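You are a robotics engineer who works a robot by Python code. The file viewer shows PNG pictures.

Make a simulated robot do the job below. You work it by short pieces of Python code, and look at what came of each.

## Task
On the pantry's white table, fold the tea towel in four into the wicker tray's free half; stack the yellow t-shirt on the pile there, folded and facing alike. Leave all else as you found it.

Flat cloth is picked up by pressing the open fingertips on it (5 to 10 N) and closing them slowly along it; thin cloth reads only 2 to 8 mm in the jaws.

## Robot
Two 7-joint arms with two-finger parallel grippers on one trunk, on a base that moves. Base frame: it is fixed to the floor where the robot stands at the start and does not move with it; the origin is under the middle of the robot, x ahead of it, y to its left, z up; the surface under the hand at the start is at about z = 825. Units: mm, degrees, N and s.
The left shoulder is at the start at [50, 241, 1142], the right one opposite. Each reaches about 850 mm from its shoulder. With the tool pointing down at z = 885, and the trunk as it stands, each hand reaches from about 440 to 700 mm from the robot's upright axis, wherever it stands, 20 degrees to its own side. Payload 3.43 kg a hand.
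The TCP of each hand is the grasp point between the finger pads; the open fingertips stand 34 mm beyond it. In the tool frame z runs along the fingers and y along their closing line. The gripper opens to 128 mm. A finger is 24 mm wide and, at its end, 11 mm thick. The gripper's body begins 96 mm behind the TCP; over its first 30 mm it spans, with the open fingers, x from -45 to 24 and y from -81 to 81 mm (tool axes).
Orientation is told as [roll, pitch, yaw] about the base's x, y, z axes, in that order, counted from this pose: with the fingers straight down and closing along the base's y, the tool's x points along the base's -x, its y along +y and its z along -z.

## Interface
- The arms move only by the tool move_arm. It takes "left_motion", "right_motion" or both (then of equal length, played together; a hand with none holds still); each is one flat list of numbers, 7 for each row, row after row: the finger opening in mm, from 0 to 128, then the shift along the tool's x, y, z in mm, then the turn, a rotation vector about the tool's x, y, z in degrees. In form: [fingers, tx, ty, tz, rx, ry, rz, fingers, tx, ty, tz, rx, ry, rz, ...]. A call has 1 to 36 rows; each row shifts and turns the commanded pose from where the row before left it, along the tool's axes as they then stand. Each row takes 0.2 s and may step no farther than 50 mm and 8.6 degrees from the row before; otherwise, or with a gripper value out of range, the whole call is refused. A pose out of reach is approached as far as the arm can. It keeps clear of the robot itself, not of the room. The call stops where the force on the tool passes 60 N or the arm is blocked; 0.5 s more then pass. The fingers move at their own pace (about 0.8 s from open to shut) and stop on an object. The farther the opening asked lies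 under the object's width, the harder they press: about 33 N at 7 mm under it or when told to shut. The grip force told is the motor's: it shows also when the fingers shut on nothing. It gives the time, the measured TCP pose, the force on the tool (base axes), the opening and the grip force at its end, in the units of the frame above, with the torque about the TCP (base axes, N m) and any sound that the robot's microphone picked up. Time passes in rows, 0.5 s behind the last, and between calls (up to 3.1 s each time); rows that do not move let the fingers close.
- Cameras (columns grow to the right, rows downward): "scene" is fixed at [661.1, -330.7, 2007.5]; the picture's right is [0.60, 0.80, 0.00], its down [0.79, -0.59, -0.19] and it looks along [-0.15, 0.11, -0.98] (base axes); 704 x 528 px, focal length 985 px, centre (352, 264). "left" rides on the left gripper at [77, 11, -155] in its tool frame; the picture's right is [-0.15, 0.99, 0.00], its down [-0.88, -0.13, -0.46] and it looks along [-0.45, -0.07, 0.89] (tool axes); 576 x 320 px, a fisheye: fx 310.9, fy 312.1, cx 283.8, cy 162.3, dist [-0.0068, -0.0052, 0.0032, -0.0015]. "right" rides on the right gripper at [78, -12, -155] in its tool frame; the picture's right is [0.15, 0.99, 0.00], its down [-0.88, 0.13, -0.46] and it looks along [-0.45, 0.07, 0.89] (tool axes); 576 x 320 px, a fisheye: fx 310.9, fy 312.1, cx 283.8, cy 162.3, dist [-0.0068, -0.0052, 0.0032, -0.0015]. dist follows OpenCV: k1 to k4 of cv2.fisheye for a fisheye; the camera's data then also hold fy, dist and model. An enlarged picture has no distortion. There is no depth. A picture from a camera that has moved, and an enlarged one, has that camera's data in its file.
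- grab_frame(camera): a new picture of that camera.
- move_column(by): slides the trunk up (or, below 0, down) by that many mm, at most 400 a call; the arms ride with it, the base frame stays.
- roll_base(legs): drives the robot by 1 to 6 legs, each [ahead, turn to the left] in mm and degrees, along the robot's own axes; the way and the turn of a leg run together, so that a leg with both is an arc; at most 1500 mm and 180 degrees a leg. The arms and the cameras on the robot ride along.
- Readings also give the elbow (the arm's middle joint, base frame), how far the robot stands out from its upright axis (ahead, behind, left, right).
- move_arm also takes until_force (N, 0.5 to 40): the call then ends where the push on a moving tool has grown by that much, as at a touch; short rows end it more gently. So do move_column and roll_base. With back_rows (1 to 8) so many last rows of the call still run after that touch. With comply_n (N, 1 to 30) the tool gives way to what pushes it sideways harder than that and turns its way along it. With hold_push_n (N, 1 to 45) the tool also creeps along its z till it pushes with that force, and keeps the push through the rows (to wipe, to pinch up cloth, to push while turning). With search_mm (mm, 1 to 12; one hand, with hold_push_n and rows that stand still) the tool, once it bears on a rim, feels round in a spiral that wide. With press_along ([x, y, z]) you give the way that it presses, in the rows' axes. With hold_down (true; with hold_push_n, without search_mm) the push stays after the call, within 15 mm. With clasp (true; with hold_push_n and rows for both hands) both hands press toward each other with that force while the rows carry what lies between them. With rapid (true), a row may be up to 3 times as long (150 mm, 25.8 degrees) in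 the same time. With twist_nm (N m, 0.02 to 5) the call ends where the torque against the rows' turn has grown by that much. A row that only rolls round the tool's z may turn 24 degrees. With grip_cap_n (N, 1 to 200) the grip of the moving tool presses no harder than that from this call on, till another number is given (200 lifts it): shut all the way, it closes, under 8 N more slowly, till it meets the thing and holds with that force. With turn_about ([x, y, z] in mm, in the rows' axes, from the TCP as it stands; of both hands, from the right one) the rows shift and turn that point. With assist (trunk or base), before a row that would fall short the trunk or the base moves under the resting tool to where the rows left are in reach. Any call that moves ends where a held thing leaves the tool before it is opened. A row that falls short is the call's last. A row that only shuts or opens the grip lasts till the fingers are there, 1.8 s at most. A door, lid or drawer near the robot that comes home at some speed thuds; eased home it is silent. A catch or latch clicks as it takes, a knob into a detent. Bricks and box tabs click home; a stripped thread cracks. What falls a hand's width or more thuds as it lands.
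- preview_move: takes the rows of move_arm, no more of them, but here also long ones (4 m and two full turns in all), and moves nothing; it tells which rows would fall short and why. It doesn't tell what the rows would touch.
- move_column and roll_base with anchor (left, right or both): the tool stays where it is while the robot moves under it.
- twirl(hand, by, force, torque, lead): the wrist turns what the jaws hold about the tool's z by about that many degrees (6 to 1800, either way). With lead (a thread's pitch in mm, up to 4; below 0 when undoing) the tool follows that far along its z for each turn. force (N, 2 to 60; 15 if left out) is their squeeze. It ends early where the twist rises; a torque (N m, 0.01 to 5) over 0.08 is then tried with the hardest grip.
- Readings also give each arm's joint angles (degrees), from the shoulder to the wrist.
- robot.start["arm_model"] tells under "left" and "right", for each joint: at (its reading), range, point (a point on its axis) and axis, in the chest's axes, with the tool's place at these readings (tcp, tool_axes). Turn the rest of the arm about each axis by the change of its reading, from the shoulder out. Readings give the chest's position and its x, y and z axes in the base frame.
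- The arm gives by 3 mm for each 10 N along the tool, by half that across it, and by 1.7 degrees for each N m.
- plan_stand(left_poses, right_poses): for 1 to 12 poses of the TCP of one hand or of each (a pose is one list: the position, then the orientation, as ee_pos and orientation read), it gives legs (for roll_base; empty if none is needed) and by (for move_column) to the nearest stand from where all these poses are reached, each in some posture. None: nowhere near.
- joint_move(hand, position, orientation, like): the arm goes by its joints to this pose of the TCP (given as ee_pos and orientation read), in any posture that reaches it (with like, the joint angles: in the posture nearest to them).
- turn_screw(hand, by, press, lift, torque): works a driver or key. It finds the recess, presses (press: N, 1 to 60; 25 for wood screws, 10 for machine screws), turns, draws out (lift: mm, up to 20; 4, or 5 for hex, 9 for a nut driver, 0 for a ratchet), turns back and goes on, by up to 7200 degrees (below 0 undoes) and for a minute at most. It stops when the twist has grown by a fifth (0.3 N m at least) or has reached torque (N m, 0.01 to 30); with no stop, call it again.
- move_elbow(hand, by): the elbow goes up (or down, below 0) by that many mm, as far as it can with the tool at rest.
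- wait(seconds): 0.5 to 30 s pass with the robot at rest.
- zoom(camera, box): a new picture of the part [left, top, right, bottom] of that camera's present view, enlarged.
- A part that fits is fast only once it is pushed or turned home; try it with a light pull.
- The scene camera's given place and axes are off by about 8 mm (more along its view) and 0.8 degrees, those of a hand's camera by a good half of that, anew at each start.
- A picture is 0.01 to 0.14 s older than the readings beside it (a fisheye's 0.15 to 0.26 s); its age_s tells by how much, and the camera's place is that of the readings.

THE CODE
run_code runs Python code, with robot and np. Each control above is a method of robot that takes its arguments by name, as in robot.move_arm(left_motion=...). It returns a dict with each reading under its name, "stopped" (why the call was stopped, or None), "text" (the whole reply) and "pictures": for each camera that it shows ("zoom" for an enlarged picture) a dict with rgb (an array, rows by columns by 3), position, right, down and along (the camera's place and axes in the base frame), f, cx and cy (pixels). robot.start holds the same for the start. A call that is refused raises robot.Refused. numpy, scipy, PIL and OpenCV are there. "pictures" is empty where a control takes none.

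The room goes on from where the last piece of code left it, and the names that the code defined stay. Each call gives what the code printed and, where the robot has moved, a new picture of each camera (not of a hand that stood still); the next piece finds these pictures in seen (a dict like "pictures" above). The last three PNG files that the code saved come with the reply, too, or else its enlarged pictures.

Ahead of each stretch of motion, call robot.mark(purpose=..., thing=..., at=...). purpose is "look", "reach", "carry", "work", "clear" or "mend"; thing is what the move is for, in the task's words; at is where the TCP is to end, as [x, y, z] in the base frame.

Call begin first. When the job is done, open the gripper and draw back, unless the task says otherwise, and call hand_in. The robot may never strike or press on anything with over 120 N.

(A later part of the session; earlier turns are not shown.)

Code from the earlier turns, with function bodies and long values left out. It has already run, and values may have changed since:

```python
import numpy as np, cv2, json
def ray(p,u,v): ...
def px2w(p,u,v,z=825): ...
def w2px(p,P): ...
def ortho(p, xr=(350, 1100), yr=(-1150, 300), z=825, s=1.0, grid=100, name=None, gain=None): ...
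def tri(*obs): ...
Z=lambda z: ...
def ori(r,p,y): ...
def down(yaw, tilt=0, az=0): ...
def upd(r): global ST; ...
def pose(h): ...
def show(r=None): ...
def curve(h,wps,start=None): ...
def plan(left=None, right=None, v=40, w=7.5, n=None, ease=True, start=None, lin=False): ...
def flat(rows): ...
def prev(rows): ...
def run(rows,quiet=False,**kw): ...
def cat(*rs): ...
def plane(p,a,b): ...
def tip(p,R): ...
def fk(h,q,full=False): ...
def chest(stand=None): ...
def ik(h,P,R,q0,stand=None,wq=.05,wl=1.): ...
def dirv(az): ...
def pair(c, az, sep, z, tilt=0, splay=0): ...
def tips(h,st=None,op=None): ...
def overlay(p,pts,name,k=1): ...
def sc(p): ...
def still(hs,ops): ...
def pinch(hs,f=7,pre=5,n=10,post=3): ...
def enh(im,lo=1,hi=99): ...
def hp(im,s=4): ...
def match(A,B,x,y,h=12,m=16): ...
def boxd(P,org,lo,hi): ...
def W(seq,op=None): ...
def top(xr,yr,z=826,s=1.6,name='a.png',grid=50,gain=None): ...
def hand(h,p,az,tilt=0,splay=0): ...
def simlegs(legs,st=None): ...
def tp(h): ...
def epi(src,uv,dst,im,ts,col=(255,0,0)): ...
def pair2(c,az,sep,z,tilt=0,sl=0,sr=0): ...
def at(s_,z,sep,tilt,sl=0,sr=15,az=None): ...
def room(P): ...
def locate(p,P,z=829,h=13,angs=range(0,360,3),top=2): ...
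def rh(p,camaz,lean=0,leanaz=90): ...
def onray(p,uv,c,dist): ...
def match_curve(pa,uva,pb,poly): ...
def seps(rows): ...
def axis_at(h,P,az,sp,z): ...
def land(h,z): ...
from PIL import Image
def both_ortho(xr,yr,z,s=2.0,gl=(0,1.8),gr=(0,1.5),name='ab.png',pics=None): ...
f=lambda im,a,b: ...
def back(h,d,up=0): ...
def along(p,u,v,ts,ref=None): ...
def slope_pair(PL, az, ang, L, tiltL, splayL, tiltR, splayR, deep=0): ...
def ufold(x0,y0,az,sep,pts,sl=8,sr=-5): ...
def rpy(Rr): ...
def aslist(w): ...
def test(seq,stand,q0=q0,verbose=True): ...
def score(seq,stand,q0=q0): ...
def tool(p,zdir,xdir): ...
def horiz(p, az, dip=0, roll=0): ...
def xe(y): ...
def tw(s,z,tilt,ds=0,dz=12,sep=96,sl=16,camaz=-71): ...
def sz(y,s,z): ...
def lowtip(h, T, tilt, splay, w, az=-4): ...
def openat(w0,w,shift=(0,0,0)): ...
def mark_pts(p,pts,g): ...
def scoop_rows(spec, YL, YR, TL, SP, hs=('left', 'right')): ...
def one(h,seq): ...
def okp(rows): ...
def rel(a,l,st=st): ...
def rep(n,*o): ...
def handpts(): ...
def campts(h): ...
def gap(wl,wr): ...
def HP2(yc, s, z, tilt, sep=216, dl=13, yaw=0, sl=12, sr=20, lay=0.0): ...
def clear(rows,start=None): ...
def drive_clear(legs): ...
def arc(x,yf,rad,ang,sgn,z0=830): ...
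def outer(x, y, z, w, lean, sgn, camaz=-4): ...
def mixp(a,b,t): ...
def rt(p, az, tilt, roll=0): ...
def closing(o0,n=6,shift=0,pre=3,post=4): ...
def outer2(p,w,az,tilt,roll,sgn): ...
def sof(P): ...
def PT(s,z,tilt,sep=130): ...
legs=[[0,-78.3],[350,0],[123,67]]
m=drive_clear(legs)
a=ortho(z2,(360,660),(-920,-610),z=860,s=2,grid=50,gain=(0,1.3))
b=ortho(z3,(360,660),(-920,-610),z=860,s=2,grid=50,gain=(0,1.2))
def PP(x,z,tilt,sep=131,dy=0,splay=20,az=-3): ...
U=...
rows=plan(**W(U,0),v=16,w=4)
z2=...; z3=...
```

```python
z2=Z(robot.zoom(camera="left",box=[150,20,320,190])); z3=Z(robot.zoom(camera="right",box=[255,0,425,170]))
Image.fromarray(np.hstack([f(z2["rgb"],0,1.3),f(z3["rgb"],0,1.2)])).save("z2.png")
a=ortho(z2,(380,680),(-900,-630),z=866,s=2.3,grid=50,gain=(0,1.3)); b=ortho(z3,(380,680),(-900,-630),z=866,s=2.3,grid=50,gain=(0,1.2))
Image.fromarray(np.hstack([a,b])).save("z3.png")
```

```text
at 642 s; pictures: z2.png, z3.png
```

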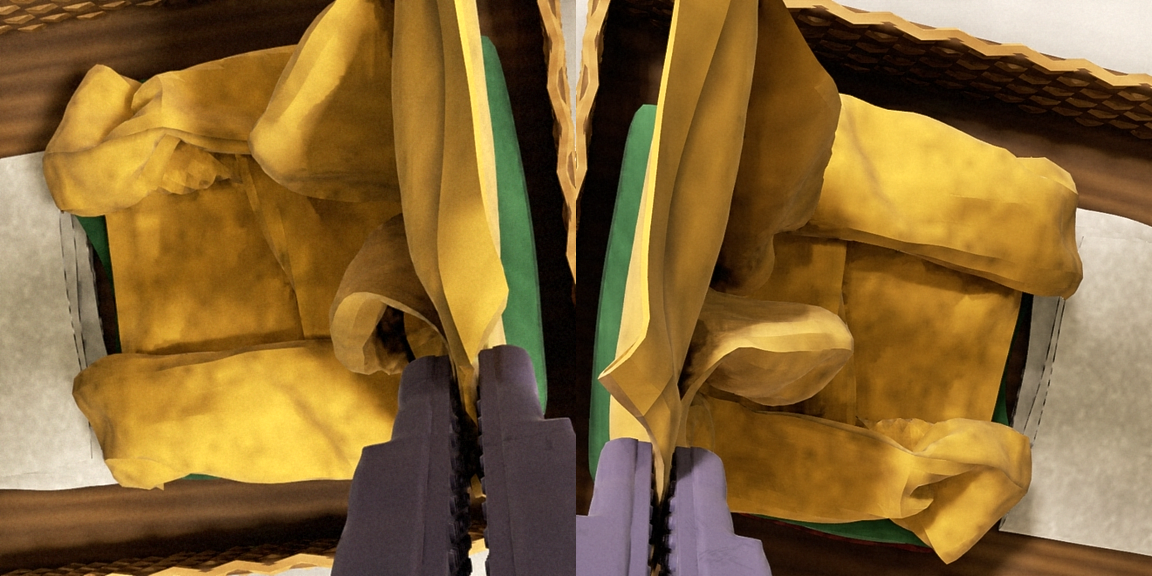

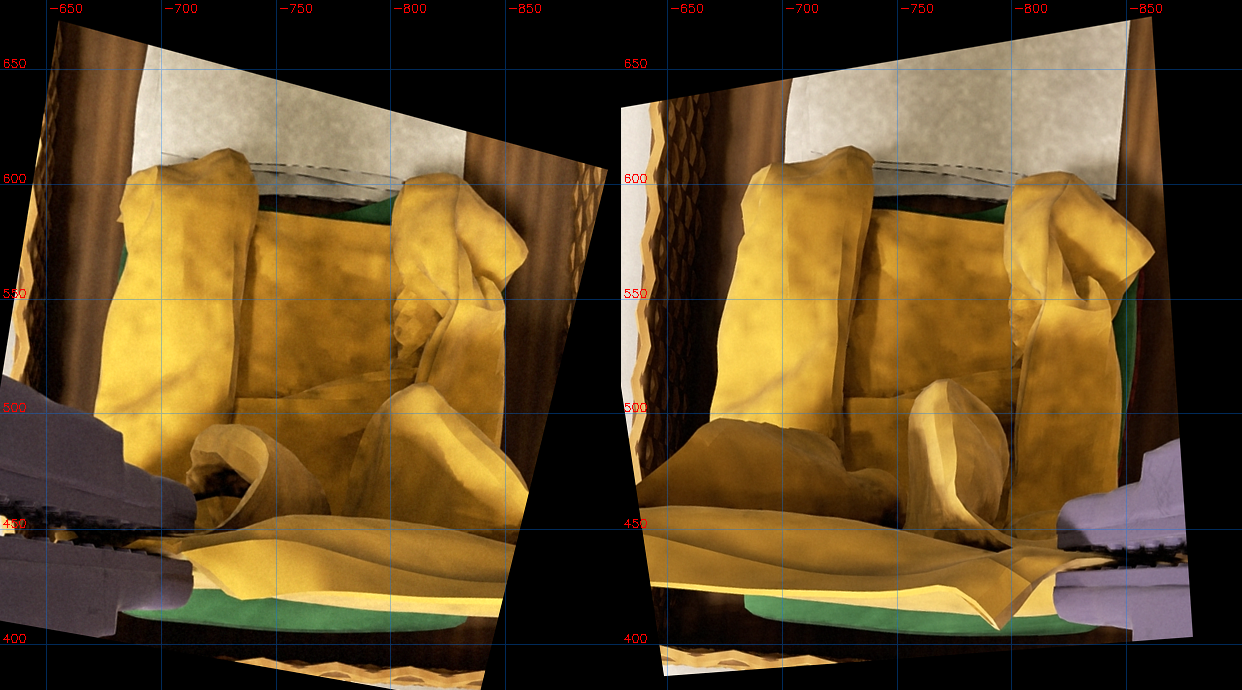

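```python
for nm,a,b in (('R outer corner',(100,66),(372,563)),('R far',(45,158),(455,470)),('R far inner',(62,210),(450,432)),('R knot',(135,112),(335,490)),('L far inner',(75,385),(506,275)),('L far outer',(108,470),(490,172)),('body hem',(112,280),(432,355)),('L inner mid',(230,345),(330,252)),('R inner',(225,152),(270,424))):
    P,e=tri((z2,*a),(z3,*b)); print(nm,P,e)
z4=Z(robot.zoom(camera="left",box=[155,30,235,110])); z5=Z(robot.zoom(camera="right",box=[335,100,415,180]))
Image.fromarray(np.hstack([f(z4["rgb"],0,1.35),f(z5["rgb"],0,1.3)])).save("z2.png")
z4=Z(robot.zoom(camera="left",box=[155,100,235,180])); z5=Z(robot.zoom(camera="right",box=[345,20,425,100]))
Image.fromarray(np.hstack([f(z4["rgb"],0,1.2),f(z5["rgb"],0,1.15)])).save("z3.png")
```

```text
R outer corner [ 574.1 -862.5  857.6] [0.8, 0.8]
R far [ 582.9 -816.5  902.7] [0.6, 0.6]
R far inner [ 589.  -800.6  886.2] [0.4, 0.4]
R knot [ 544.1 -829.2  888.4] [4.4, 4.4]
L far inner [ 606.9 -732.1  879. ] [1.1, 1.1]
L far outer [ 591.6 -694.4  888.8] [2.4, 2.4]
body hem [ 575.4 -769.5  886.1] [0.3, 0.3]
L inner mid [ 527.1 -734.   890.6] [2.8, 2.8]
R inner [ 509.7 -804.6  895.6] [3.9, 3.9]
at 642 s; pictures: z2.png, z3.png
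```

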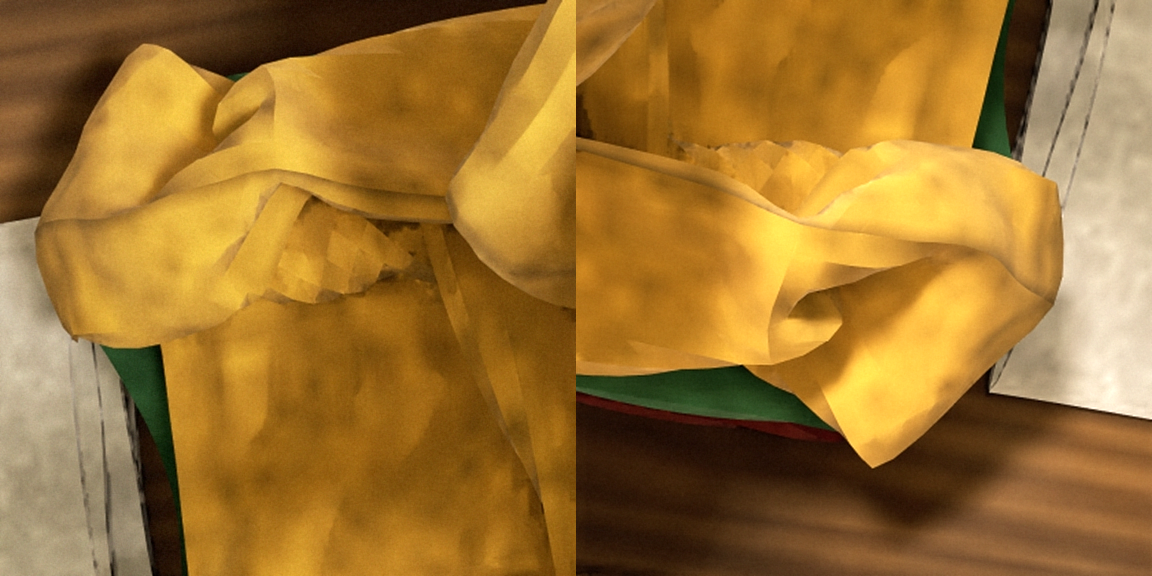

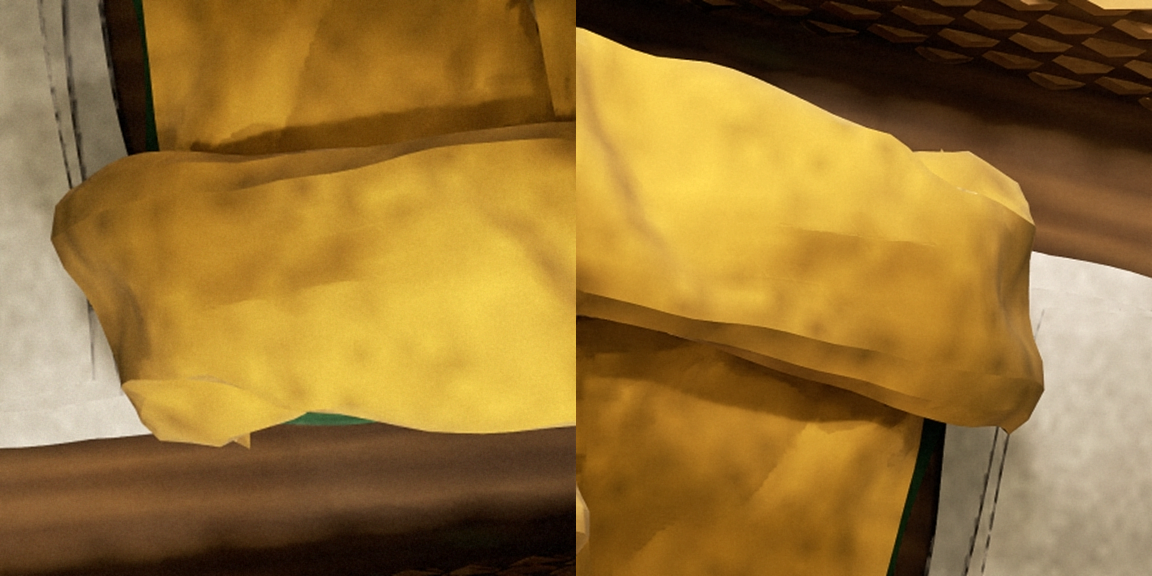

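```python
U=[PP(470,1110,13,dy=-4),PP(540,1190,22,dy=-7),PP(592,1255,29,dy=-8),PP(604,1272,30,dy=-8)]
rows=plan(**W(U,0),v=24,w=5); clear(rows)
if okp(rows):
    robot.mark(purpose="mend",thing="yellow t-shirt",at=[float(v) for v in U[-1]['left'][0]])
    r=run(rows)
    r=upd(robot.wait(seconds=1.0))
    z2=Z(robot.zoom(camera="left",box=[300,0,460,160])); z3=Z(robot.zoom(camera="right",box=[120,0,280,160]))
    Image.fromarray(np.hstack([f(z2["rgb"],0,1.25),f(z3["rgb"],0,1.15)])).save("z2.png")
```

```text
CLEAR {'left': (62, 13, 'body low', 1148), 'right': (60, 13, 'body low', 1146)}
PREVIEW 14 every row is in reach
stopped: None
left [591.5, -699.8, 1299.4] [-31.6, 17.2, 76.5] F [0.9, 1.6, -3.1] open 4.7 gf 34.1 q [135.4, 14.9, -102.6, 53.8, -64.7, 81.5, -41.6] elb [334.0, -394.0, 1352.1]
right [581.7, -854.2, 1298.3] [31.7, 17.3, -82.9] F [0.1, -1.1, 1.9] open 3.5 gf 33.5 q [125.5, -2.0, -91.7, 8.8, -60.6, 94.2, -88.5] elb [223.0, -895.0, 1317.0]
t 645.5 base [-10.1, -608.7, -16.6] chest [-8.0, -608.1, 1138.5] out [660.0, 280.0, 370.0, 290.0]
at 648 s; pictures: scene, right, left, z2.png
```

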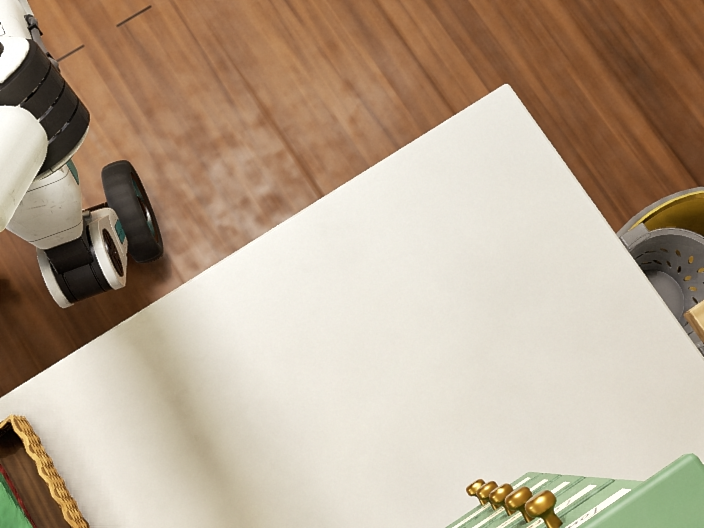

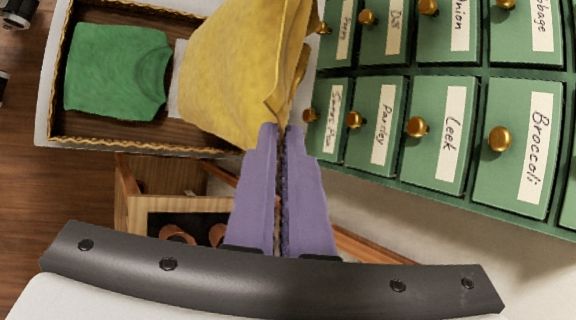

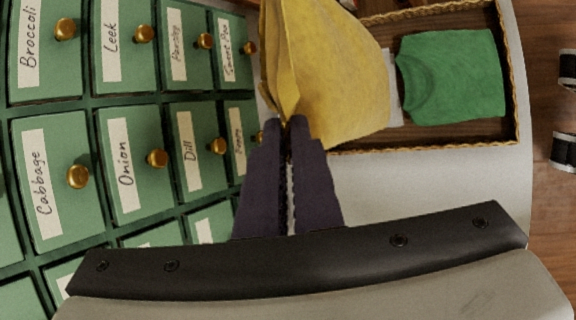

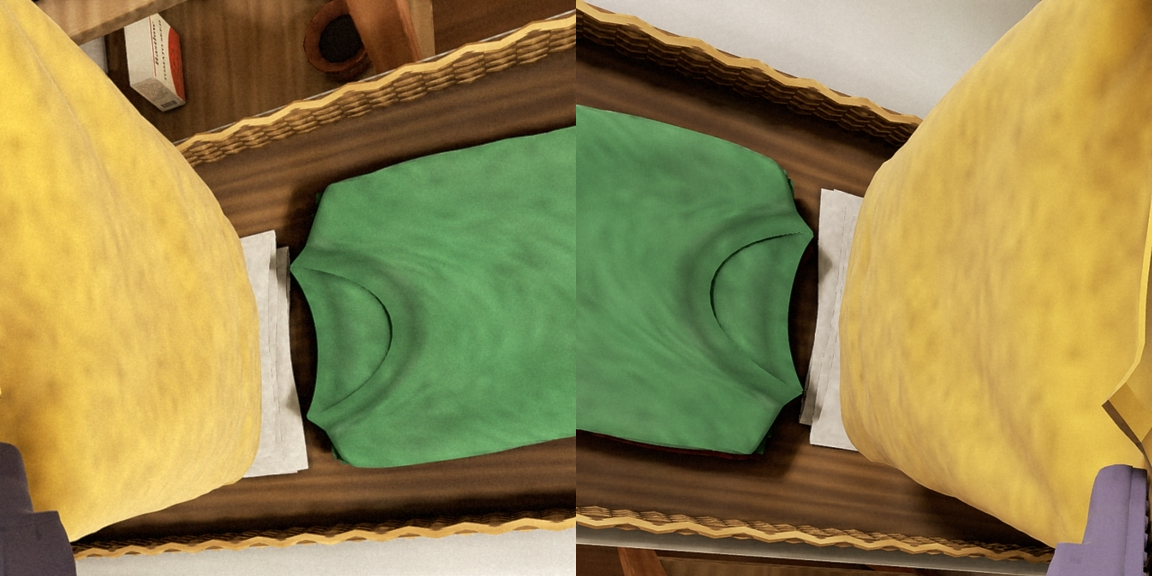

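```python
for nm,a,b in (('R neck',(291,268),(227,392)),('L neck',(307,420),(237,236)),('R neck in',(302,269),(218,392)),('front neck',(391,325),(136,285)),('R corner',(328,186),(180,454)),('L corner',(352,464),(197,158)),('towel R',(274,230),(235,444)),('towel L',(296,472),(246,188))):
    P,e=tri((z2,*a),(z3,*b)); print(nm,P,e)
S=seen
print(tri((S['left'],500,119),(S['right'],70,25)),tri((S['left'],491,29),(S['right'],65,110)))
polyR=[(345,120),(318,150),(295,180),(280,225),(270,270),(264,330),(264,400),(272,440),(290,458),(330,472),(380,497)]
for uv in [(247,472),(258,440),(261,380),(257,300),(240,240),(212,195),(175,145),(220,487)]:
    print(uv,match_curve(z2,uv,z3,polyR))
print(tp('left'),tp('right'))
```

```text
R neck [ 605.5 -816.4  844.8] [0.4, 0.4]
L neck [ 611.5 -720.8  831.8] [0.6, 0.6]
R neck in [ 602.6 -816.6  829. ] [0.2, 0.2]
front neck [ 551.2 -764.4  874.6] [0.7, 0.7]
R corner [ 577.7 -856.   851.6] [0.3, 0.3]
L corner [ 582.7 -688.9  865.2] [1.3, 1.3]
towel R [ 618.  -848.9  813.4] [0.7, 0.7]
towel L [ 622.9 -687.6  815.5] [4.2, 4.2]
(array([ 409.6, -678.1,  823.7]), [13.0, 13.0]) (array([ 408. , -839.4,  848. ]), [0.6, 0.6])
(247, 472) (array([ 619. , -698.3,  970.3]), 0.0, array([317., 151.]))
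(258, 440) (array([ 607.5, -713.9,  984.2]), 0.0, array([300., 173.]))
(261, 380) (array([ 588.1, -739.5, 1042.5]), 0.0, array([289., 198.]))
(257, 300) (array([ 566.6, -761.4, 1123.9]), 0.0, array([285., 209.]))
(240, 240) (array([ 552.2, -766.9, 1197.2]), 0.0, array([303., 170.]))
(212, 195) (array([ 546.9, -769.2, 1239. ]), 0.0, array([331., 135.]))
(175, 145) (array([ 611.7, -851.2, 1033.9]), 0.1, array([327., 471.]))
(220, 487) (array([ 130.4, -769.8, 2680.6]), 0.2, array([312., 466.]))
[ 607.02420794 -711.98567074 1271.43636544] [ 598.71450449 -843.35241511 1270.35135339]
at 648 s; pictures: none, as the robot has not moved
```

```python
U=[PP(612,1238,30,dy=-8),PP(596,1218,28,dy=-8),PP(570,1208,25,dy=-8),PP(542,1196,22,dy=-8),PP(498,1152,16,dy=-7),PP(456,1108,10,dy=-5),PP(416,1064,5,dy=-3)]
rows=plan(**W(U,0),v=15,w=4); clear(rows)
if okp(rows):
    robot.mark(purpose="carry",thing="yellow t-shirt",at=[float(v) for v in U[-1]['left'][0]])
    r=run(rows)
    z2=Z(robot.zoom(camera="left",box=[150,20,320,190])); z3=Z(robot.zoom(camera="right",box=[255,0,425,170]))
    Image.fromarray(np.hstack([f(z2["rgb"],0,1.3),f(z3["rgb"],0,1.2)])).save("z2.png")
    a=ortho(z2,(380,680),(-900,-630),z=870,s=2.3,grid=50,gain=(0,1.3)); b=ortho(z3,(380,680),(-900,-630),z=870,s=2.3,grid=50,gain=(0,1.2))
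    Image.fromarray(np.hstack([a,b])).save("z3.png")
```

```text
CLEAR {'left': (54, 2, 'body low', 1163), 'right': (52, 2, 'body low', 1161)}
PREVIEW 21 every row is in reach
stopped: None
left [417.4, -687.4, 1096.6] [-5.0, 20.0, 85.6] F [1.6, 0.5, -1.0] open 4.3 gf 32.5 q [130.6, 31.8, -106.1, 104.3, -56.9, 68.2, -9.8] elb [352.0, -309.0, 1313.0]
right [410.7, -841.2, 1093.4] [5.6, 20.0, -90.9] F [-0.3, -1.0, 2.4] open 3.5 gf 33.3 q [117.8, 38.0, -97.0, 91.4, -55.9, 82.7, -50.3] elb [142.0, -1086.0, 1256.0]
t 652.9 base [-10.1, -608.7, -16.6] chest [-7.8, -608.1, 1138.8] out [540.0, 280.0, 450.0, 480.0]
at 654 s; pictures: scene, right, left, z2.png, z3.png
```

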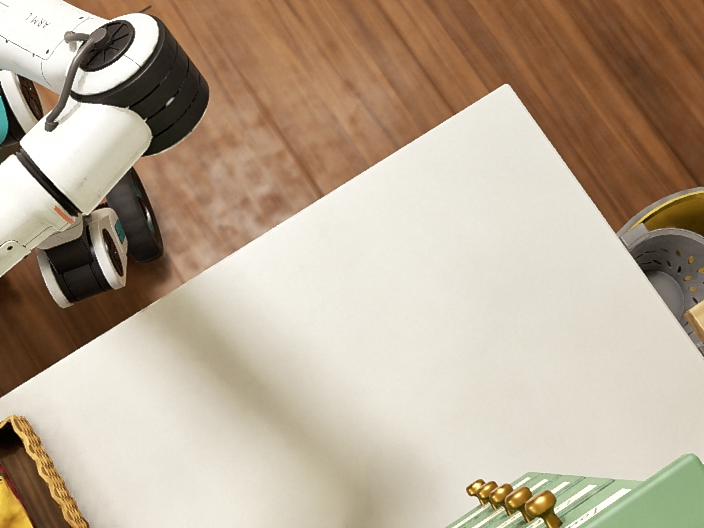

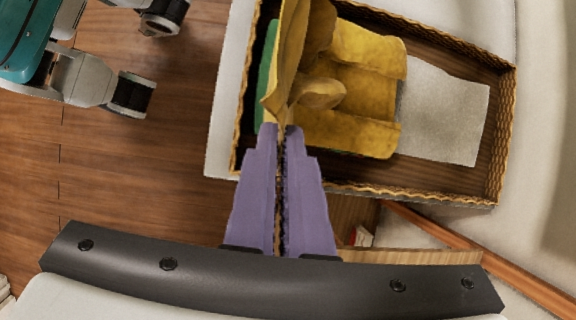

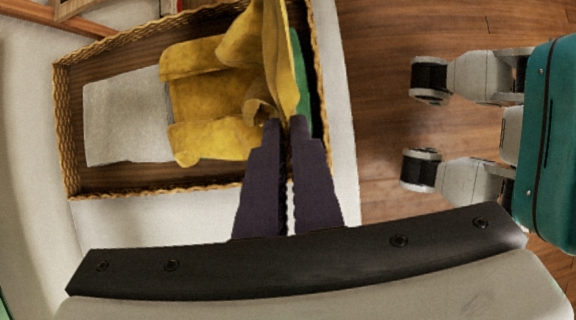

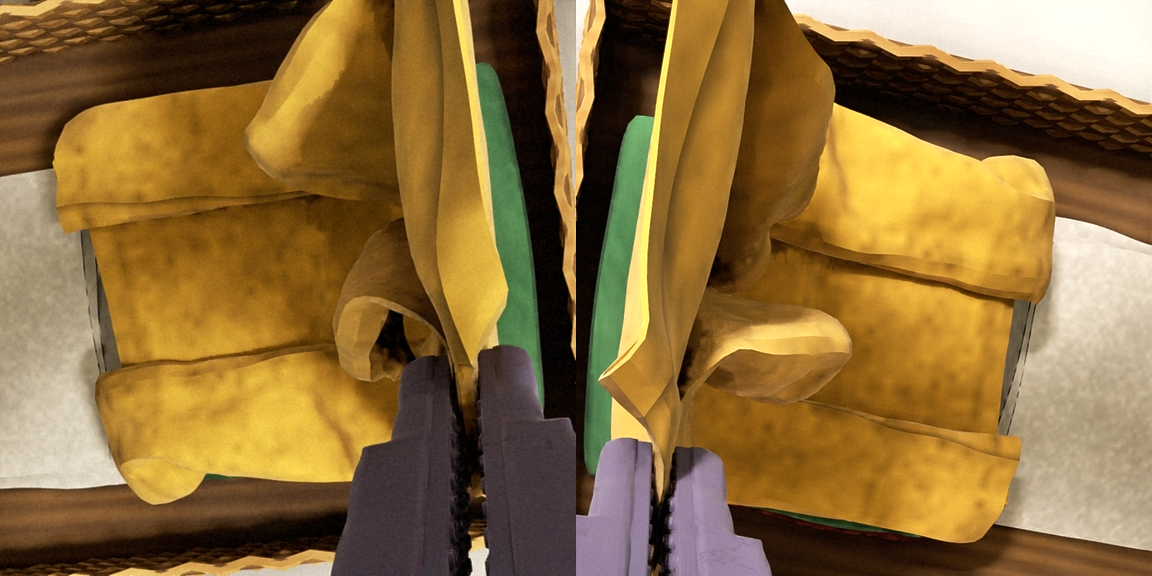

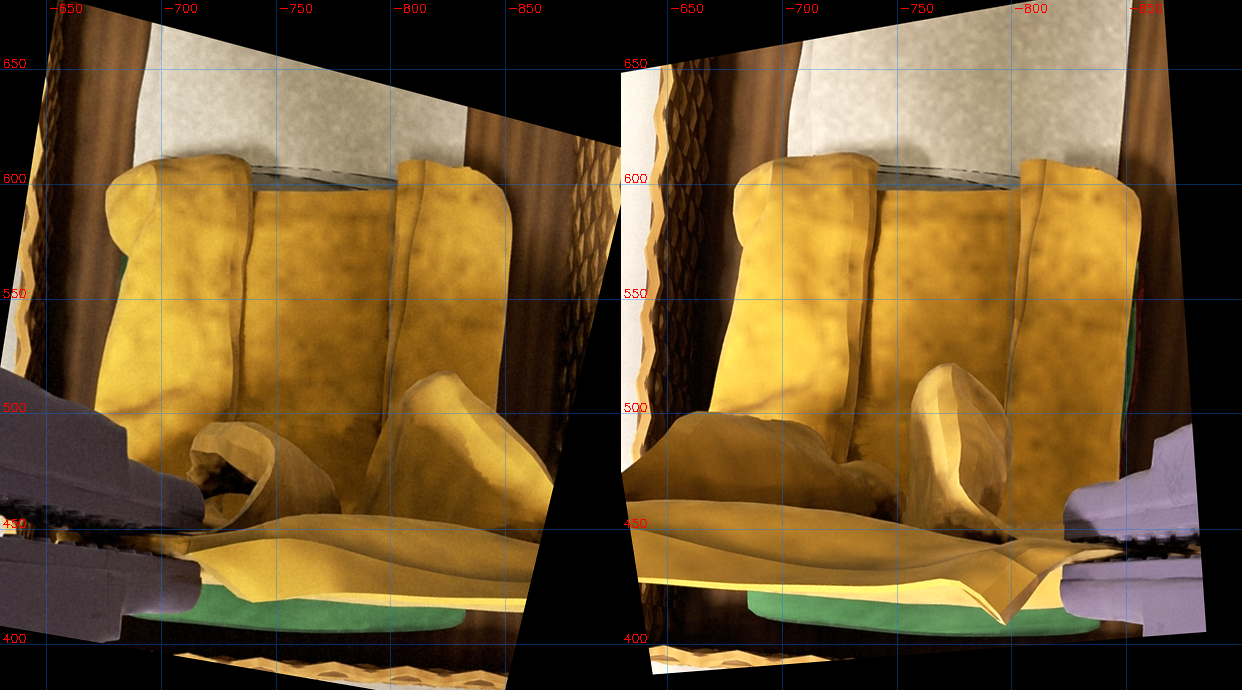

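```python
U=[PP(409,1046,4,dy=-2),PP(445,1034,3,dy=-2),PP(497,1005,2,dy=-1),PP(540,955,1,dy=0),PP(563,906,0,dy=0)]
rows=plan(**W(U,0),v=16,w=4); clear(rows)
if okp(rows):
    robot.mark(purpose="work",thing="yellow t-shirt",at=[float(v) for v in U[-1]['left'][0]])
    r=run(rows)
    z2=Z(robot.zoom(camera="left",box=[180,0,480,220])); z3=Z(robot.zoom(camera="right",box=[90,0,390,220]))
    Image.fromarray(np.hstack([f(z2["rgb"],0,1.3),f(z3["rgb"],0,1.2)])).save("z2.png")
    a=ortho(z2,(380,680),(-900,-630),z=888,s=2.3,grid=50,gain=(0,1.3)); b=ortho(z3,(380,680),(-900,-630),z=888,s=2.3,grid=50,gain=(0,1.2))
    Image.fromarray(np.hstack([a,b])).save("z3.png")
```

```text
CLEAR {'left': (55, 14, 'body low', 1013), 'right': (56, 14, 'body low', 1011)}
PREVIEW 17 every row is in reach
stopped: None
left [567.9, -690.1, 938.6] [-0.5, 19.9, 86.7] F [1.8, 0.4, 0.8] open 4.3 gf 33.1 q [105.6, 24.9, -112.3, 73.8, -60.5, 62.7, -36.1] elb [409.0, -361.0, 1209.0]
right [558.8, -844.3, 935.4] [0.2, 19.8, -93.2] F [-1.2, -1.0, 2.4] open 3.5 gf 33.3 q [95.3, 10.2, -100.0, 40.6, -60.6, 82.5, -75.0] elb [257.0, -974.0, 1164.0]
t 657.6 base [-10.1, -608.7, -16.6] chest [-7.8, -608.0, 1138.9] out [690.0, 280.0, 430.0, 340.0]
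at 658 s; pictures: scene, right, left, z2.png, z3.png
```

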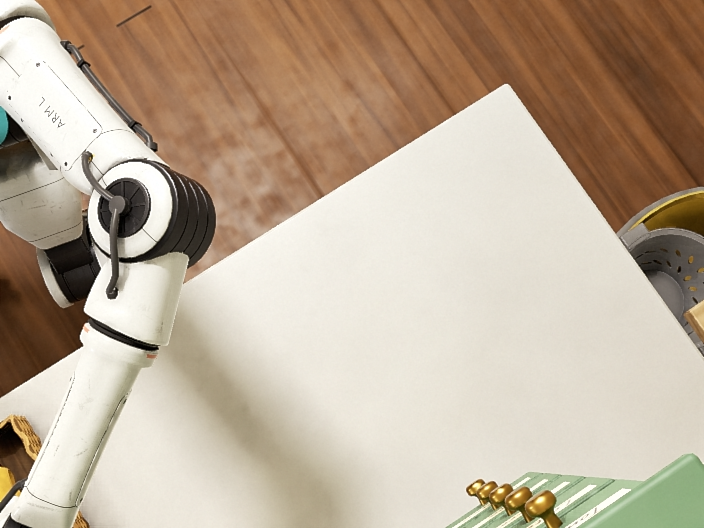

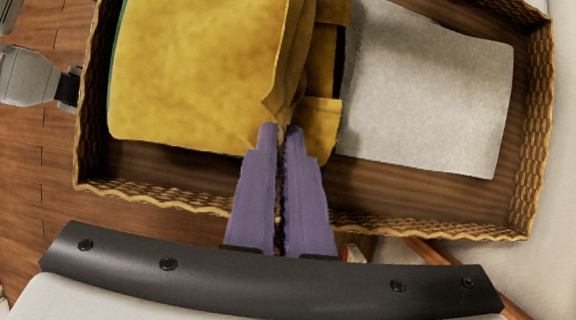

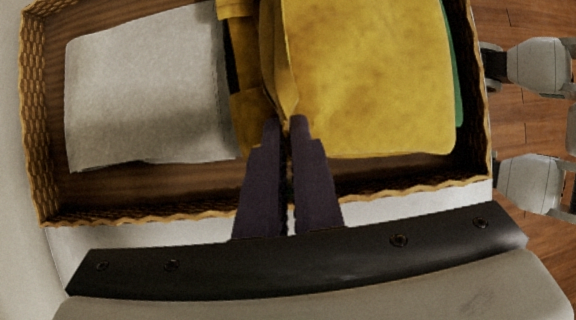

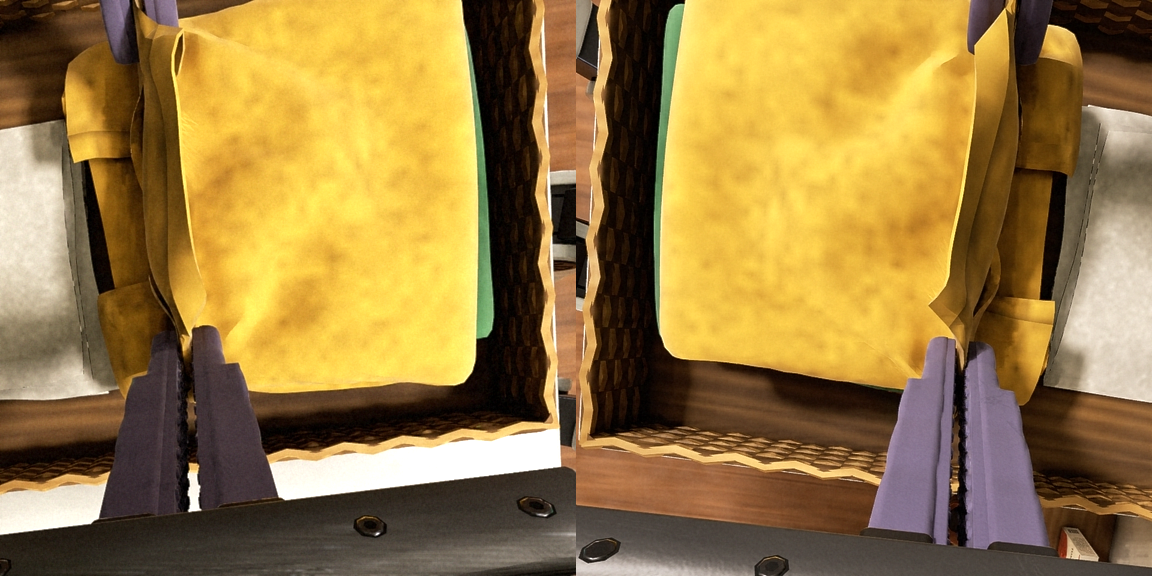

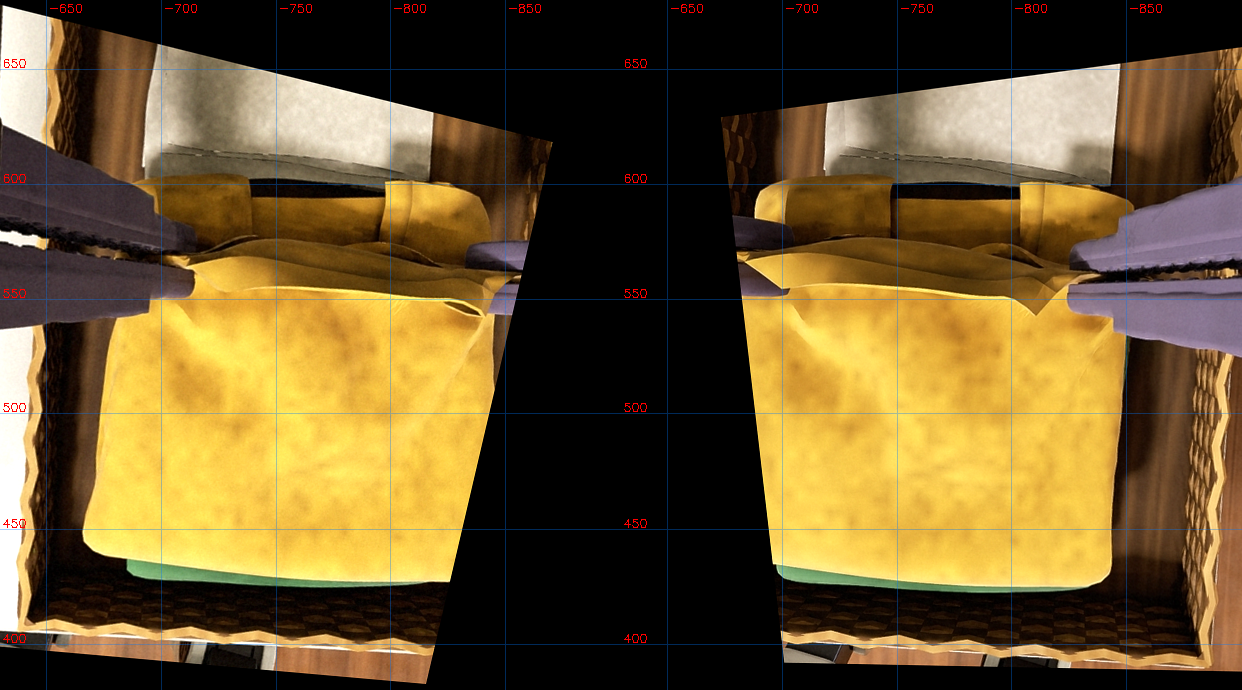

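```python
def LT(x,z,tilt,w,sep=131):
    y=-764.5-0.048*(x-503); n=dirv(87)
    out={}
    for h,s in (('left',1),('right',-1)):
        T=np.array([x,y,z-(0 if s>0 else 2)])+n*s*sep/2
        out[h]=lowtip(h,T,tilt,20,w,az=-3)
    return out
spec=[(561,902,1.5,4,131,0),(561,900,2,4,131,24),(561,900,3,16,131,36),(561,900,4,30,130,40),(562,900,5,40,128,40),(568,900,6.5,40,124,40),(577,900,8.5,40,119,40),(586,900,10.5,40,115,40),(595,901,12.5,40,113,40),(603,904,15,40,113,40),(606,914,17,40,115,40),(603,935,19,40,124,40)]
seq=[LT(*s[:5]) for s in spec]
a={h:one(h,[(*w[h],s[5]) for w,s in zip(seq,spec)]) for h in ('left','right')}
END=[LT(570,985,20,40,150),LT(505,1040,16,50,190)]
b=plan(**{h:[(*END[0][h],44),(*END[1][h],56)] for h in a},start=seq[-1],v=30,ease=True)
for h in b: b[h][:,0]=np.maximum(b[h][:,0],40)
rows=cat(a,b); clear(rows); print(min(gap(w['left'],w['right'])[0] for w in seq))
if okp(rows):
    robot.mark(purpose="clear",thing="yellow t-shirt",at=[float(v) for v in END[-1]['left'][0]])
    r=run(rows)
    z2=Z(robot.zoom(camera="left",box=[130,0,450,220])); z3=Z(robot.zoom(camera="right",box=[120,0,440,220]))
    Image.fromarray(np.hstack([f(z2["rgb"],0,1.3),f(z3["rgb"],0,1.2)])).save("z2.png")
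    a_=ortho(z2,(380,680),(-900,-630),z=882,s=2.3,grid=50,gain=(0,1.3)); b_=ortho(z3,(380,680),(-900,-630),z=882,s=2.3,grid=50,gain=(0,1.2))
    Image.fromarray(np.hstack([a_,b_])).save("z3.png")
```

```text
CLEAR {'left': (39, 9, 'body low', 991), 'right': (38, 10, 'body low', 989)}
59
PREVIEW 19 every row is in reach
stopped: None
left [526.2, -659.2, 1077.6] [-16.9, 19.2, 81.2] F [1.7, 0.8, -1.7] open 54.6 gf 0.1 q [128.2, 34.8, -113.4, 97.3, -67.0, 62.6, -22.4] elb [358.0, -296.0, 1296.0]
right [514.8, -872.7, 1076.1] [16.6, 19.3, -87.4] F [1.0, -1.6, 1.8] open 55.0 gf 0.0 q [113.2, 31.2, -100.1, 74.0, -61.0, 74.6, -64.6] elb [176.0, -1063.0, 1244.0]
t 662.0 base [-10.0, -608.7, -16.6] chest [-7.7, -608.1, 1138.8] out [630.0, 280.0, 470.0, 450.0]
at 662 s; pictures: scene, right, left, z2.png, z3.png
```

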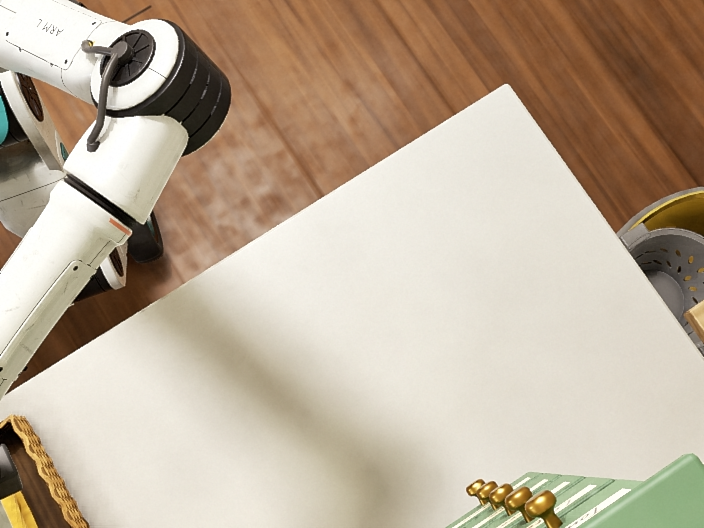

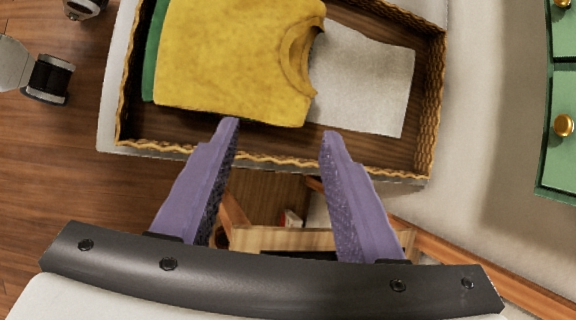

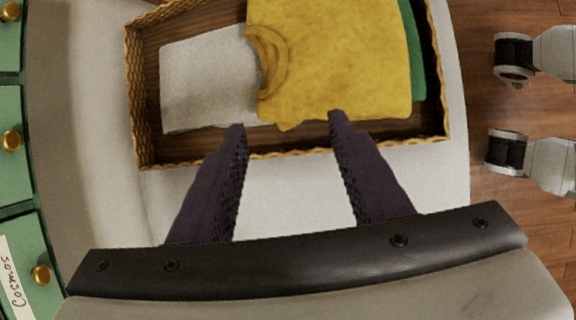

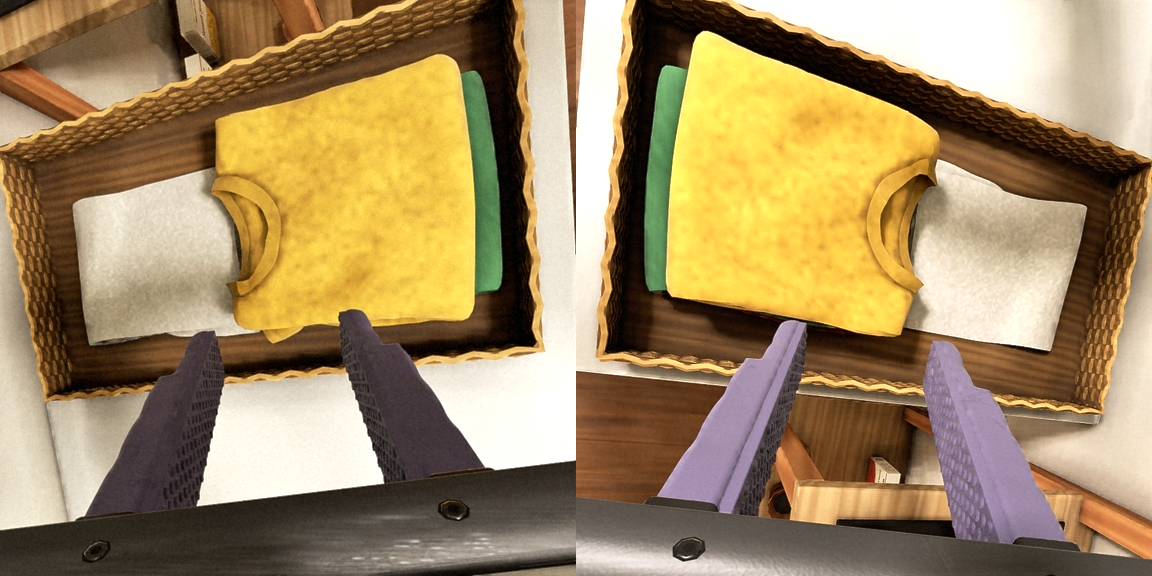

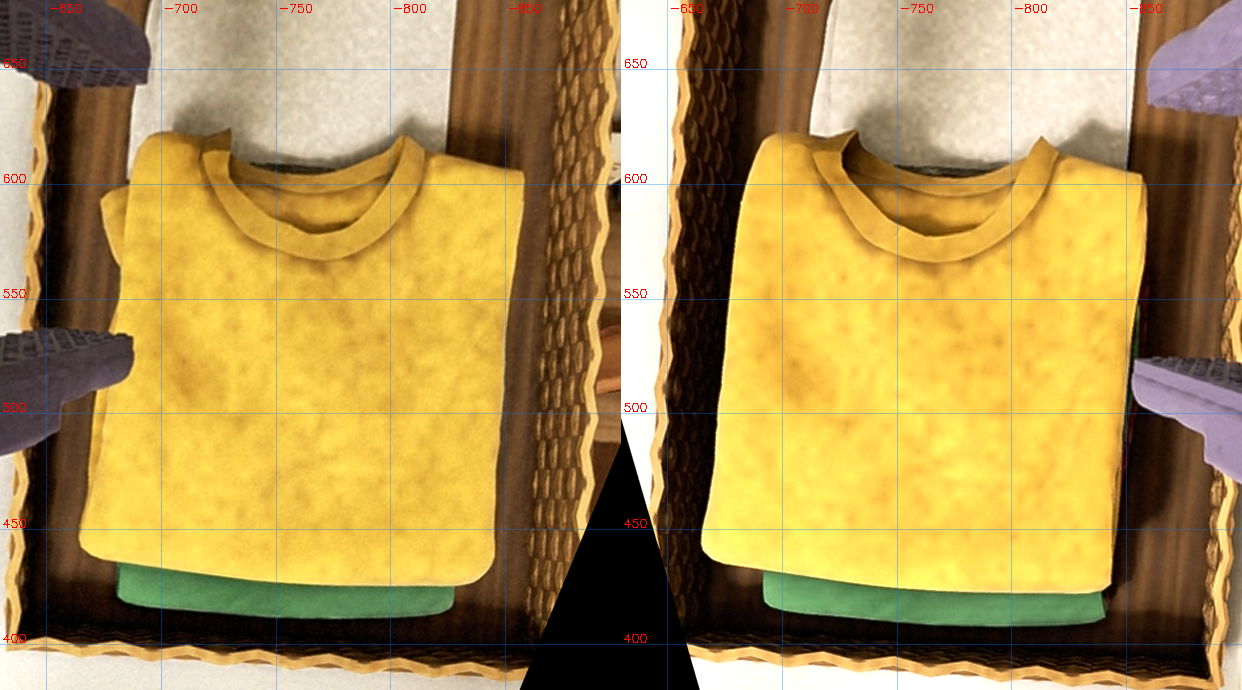

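```python
for nm,a,b in (('R neck',(211,190),(348,287)),('L neck',(227,285),(360,186)),('front neck',(268,232),(304,222)),('R shoulder',(217,119),(324,336)),('near R',(452,60),(95,292)),('near L',(468,315),(127,35)),('towel far R',(73,203),(475,350)),('towel far L',(90,344),(510,207))):
    P,e=tri((z2,*a),(z3,*b)); print(nm,P,e)
a_=ortho(z2,(370,860),(-910,-620),z=848,s=1.8,grid=50,gain=(0,1.25)); b_=ortho(z3,(370,860),(-910,-620),z=848,s=1.8,grid=50,gain=(0,1.1))
Image.fromarray(np.hstack([a_,b_])).save("z3.png")
z4=Z(robot.zoom(camera="left",box=[145,10,305,150])); z5=Z(robot.zoom(camera="right",box=[270,5,430,145]))
Image.fromarray(np.hstack([f(z4["rgb"],0,1.2),f(z5["rgb"],0,1.05)])).save("z2.png")
```

```text
R neck [ 627.8 -813.   866.6] [0.3, 0.3]
L neck [ 626.3 -730.3  874.8] [0.3, 0.3]
front neck [ 582.3 -765.3  868.8] [0.8, 0.8]
R shoulder [ 602.9 -857.2  883.9] [0.0, 0.0]
near R [ 427.  -839.7  878.5] [1.7, 1.7]
near L [ 441.3 -667.4  880.7] [0.7, 0.7]
towel far R [ 804.6 -859.7  828.1] [0.9, 0.9]
towel far L [ 812.9 -709.7  841.1] [0.3, 0.3]
at 662 s; pictures: z3.png, z2.png
```

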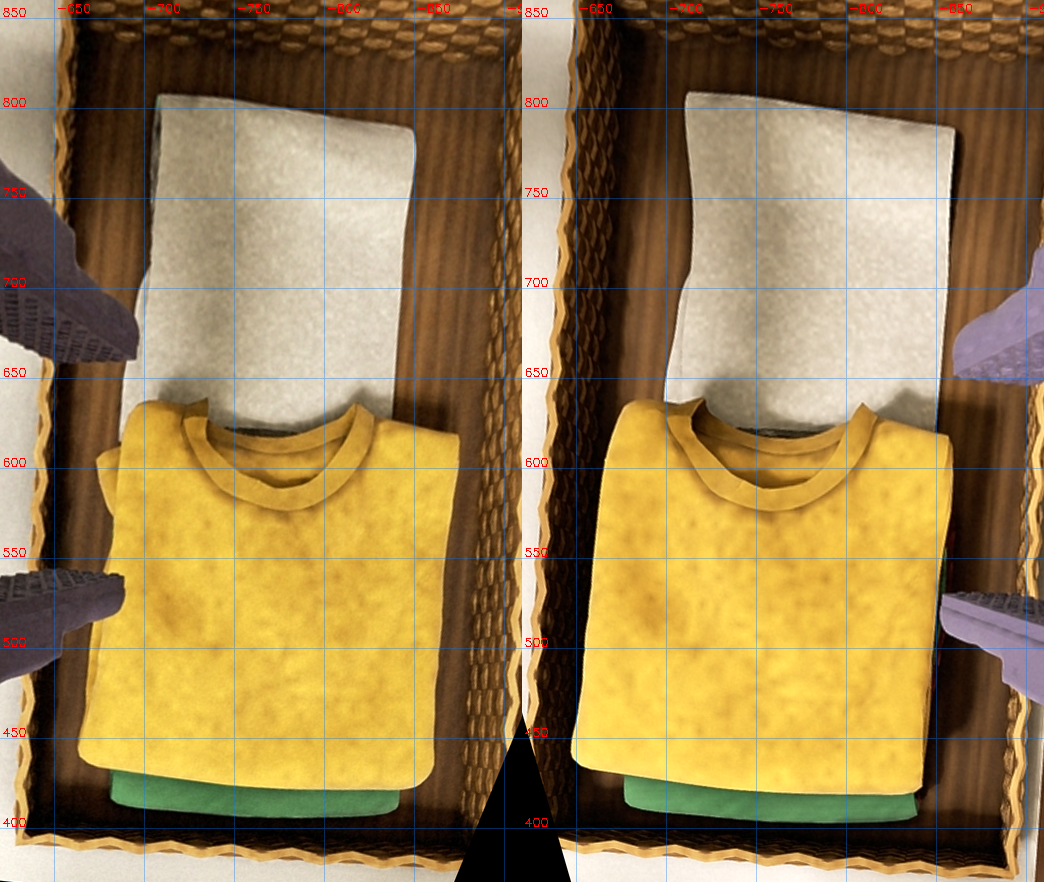

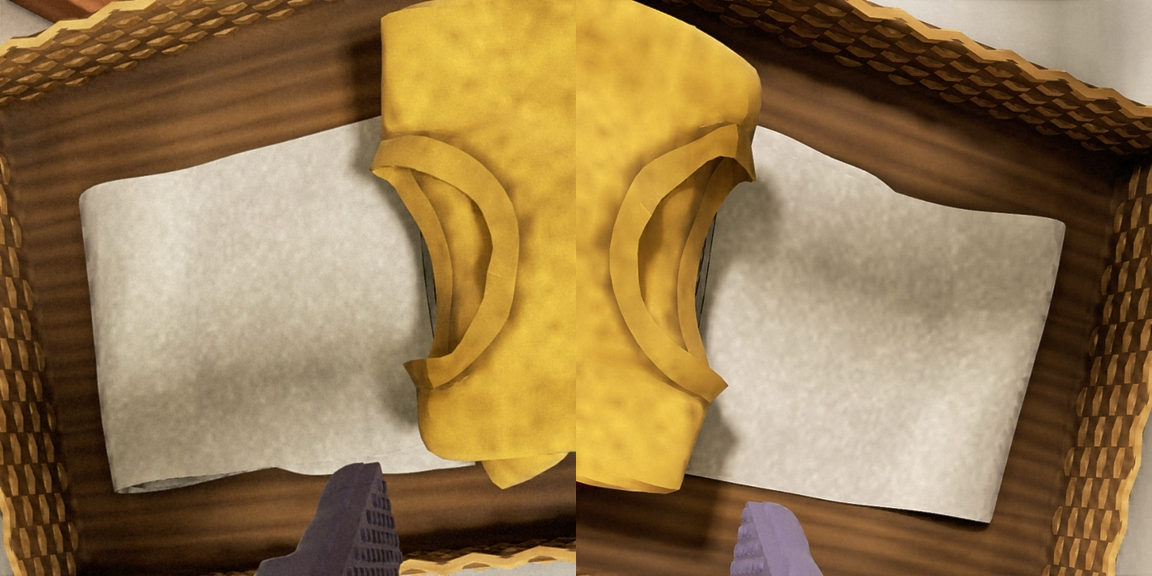

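```python
E={h:(pose(h)[0]+np.array([-105,12 if h=='left' else 0,35]),pose(h)[1]) for h in ('left','right')}
rows=plan(**{h:[(*E[h],70)] for h in E},v=32)
if okp(rows):
    robot.mark(purpose="clear",thing="yellow t-shirt",at=[float(v) for v in E['left'][0]])
    r=run(rows)
    z2=Z(robot.zoom(camera="left",box=[110,0,410,200])); z3=Z(robot.zoom(camera="right",box=[160,0,460,200]))
    Image.fromarray(np.hstack([f(z2["rgb"],0,1.25),f(z3["rgb"],0,1.1)])).save("z2.png")
```

```text
PREVIEW 5 every row is in reach
stopped: None
left [421.1, -647.3, 1113.0] [-16.8, 19.1, 81.4] F [0.9, 0.2, -1.1] open 71.0 gf 0.0 q [139.4, 38.8, -109.7, 114.9, -63.8, 65.7, -7.9] elb [322.0, -266.0, 1326.0]
right [409.5, -872.9, 1110.6] [16.9, 19.2, -87.3] F [2.3, 0.1, 0.9] open 68.6 gf 0.1 q [121.3, 46.6, -97.5, 98.9, -60.6, 77.0, -52.8] elb [100.0, -1112.0, 1255.0]
t 663.7 base [-10.0, -608.7, -16.6] chest [-7.9, -608.0, 1138.4] out [530.0, 280.0, 490.0, 520.0]
at 664 s; pictures: scene, right, left, z2.png
```

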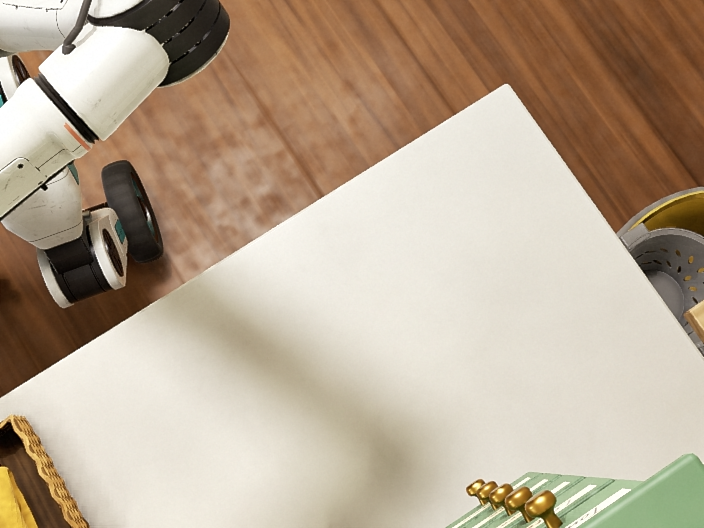

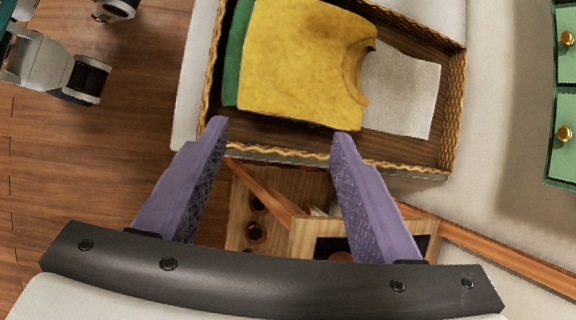

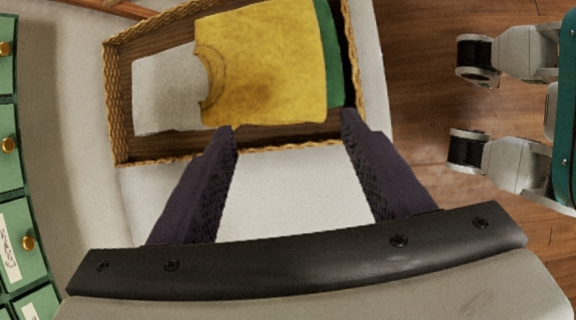

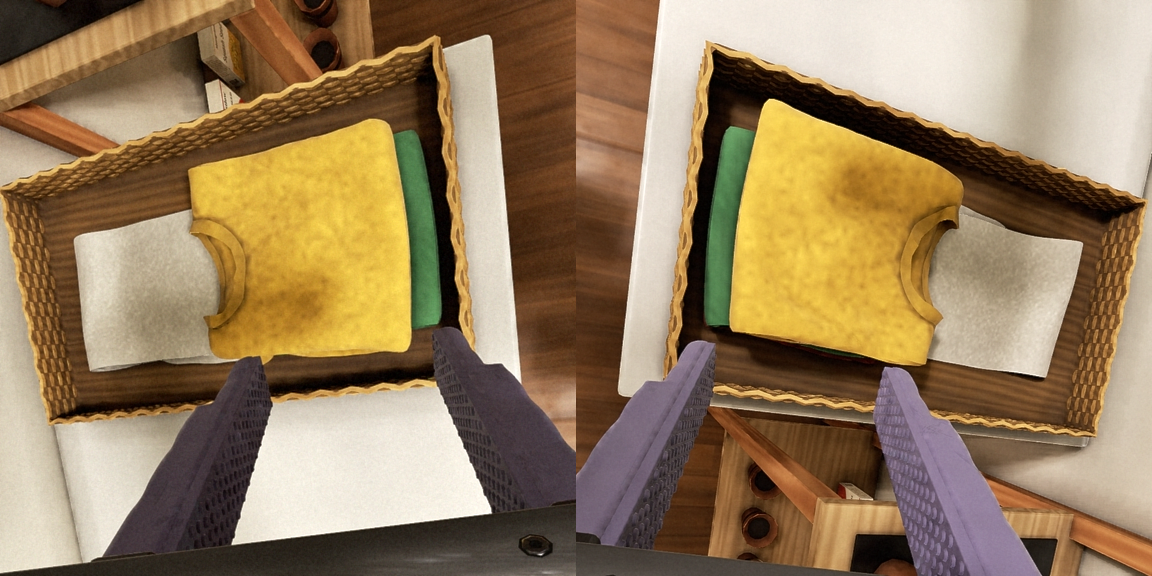

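Request:
hand_in()

```text
Handed in.
```

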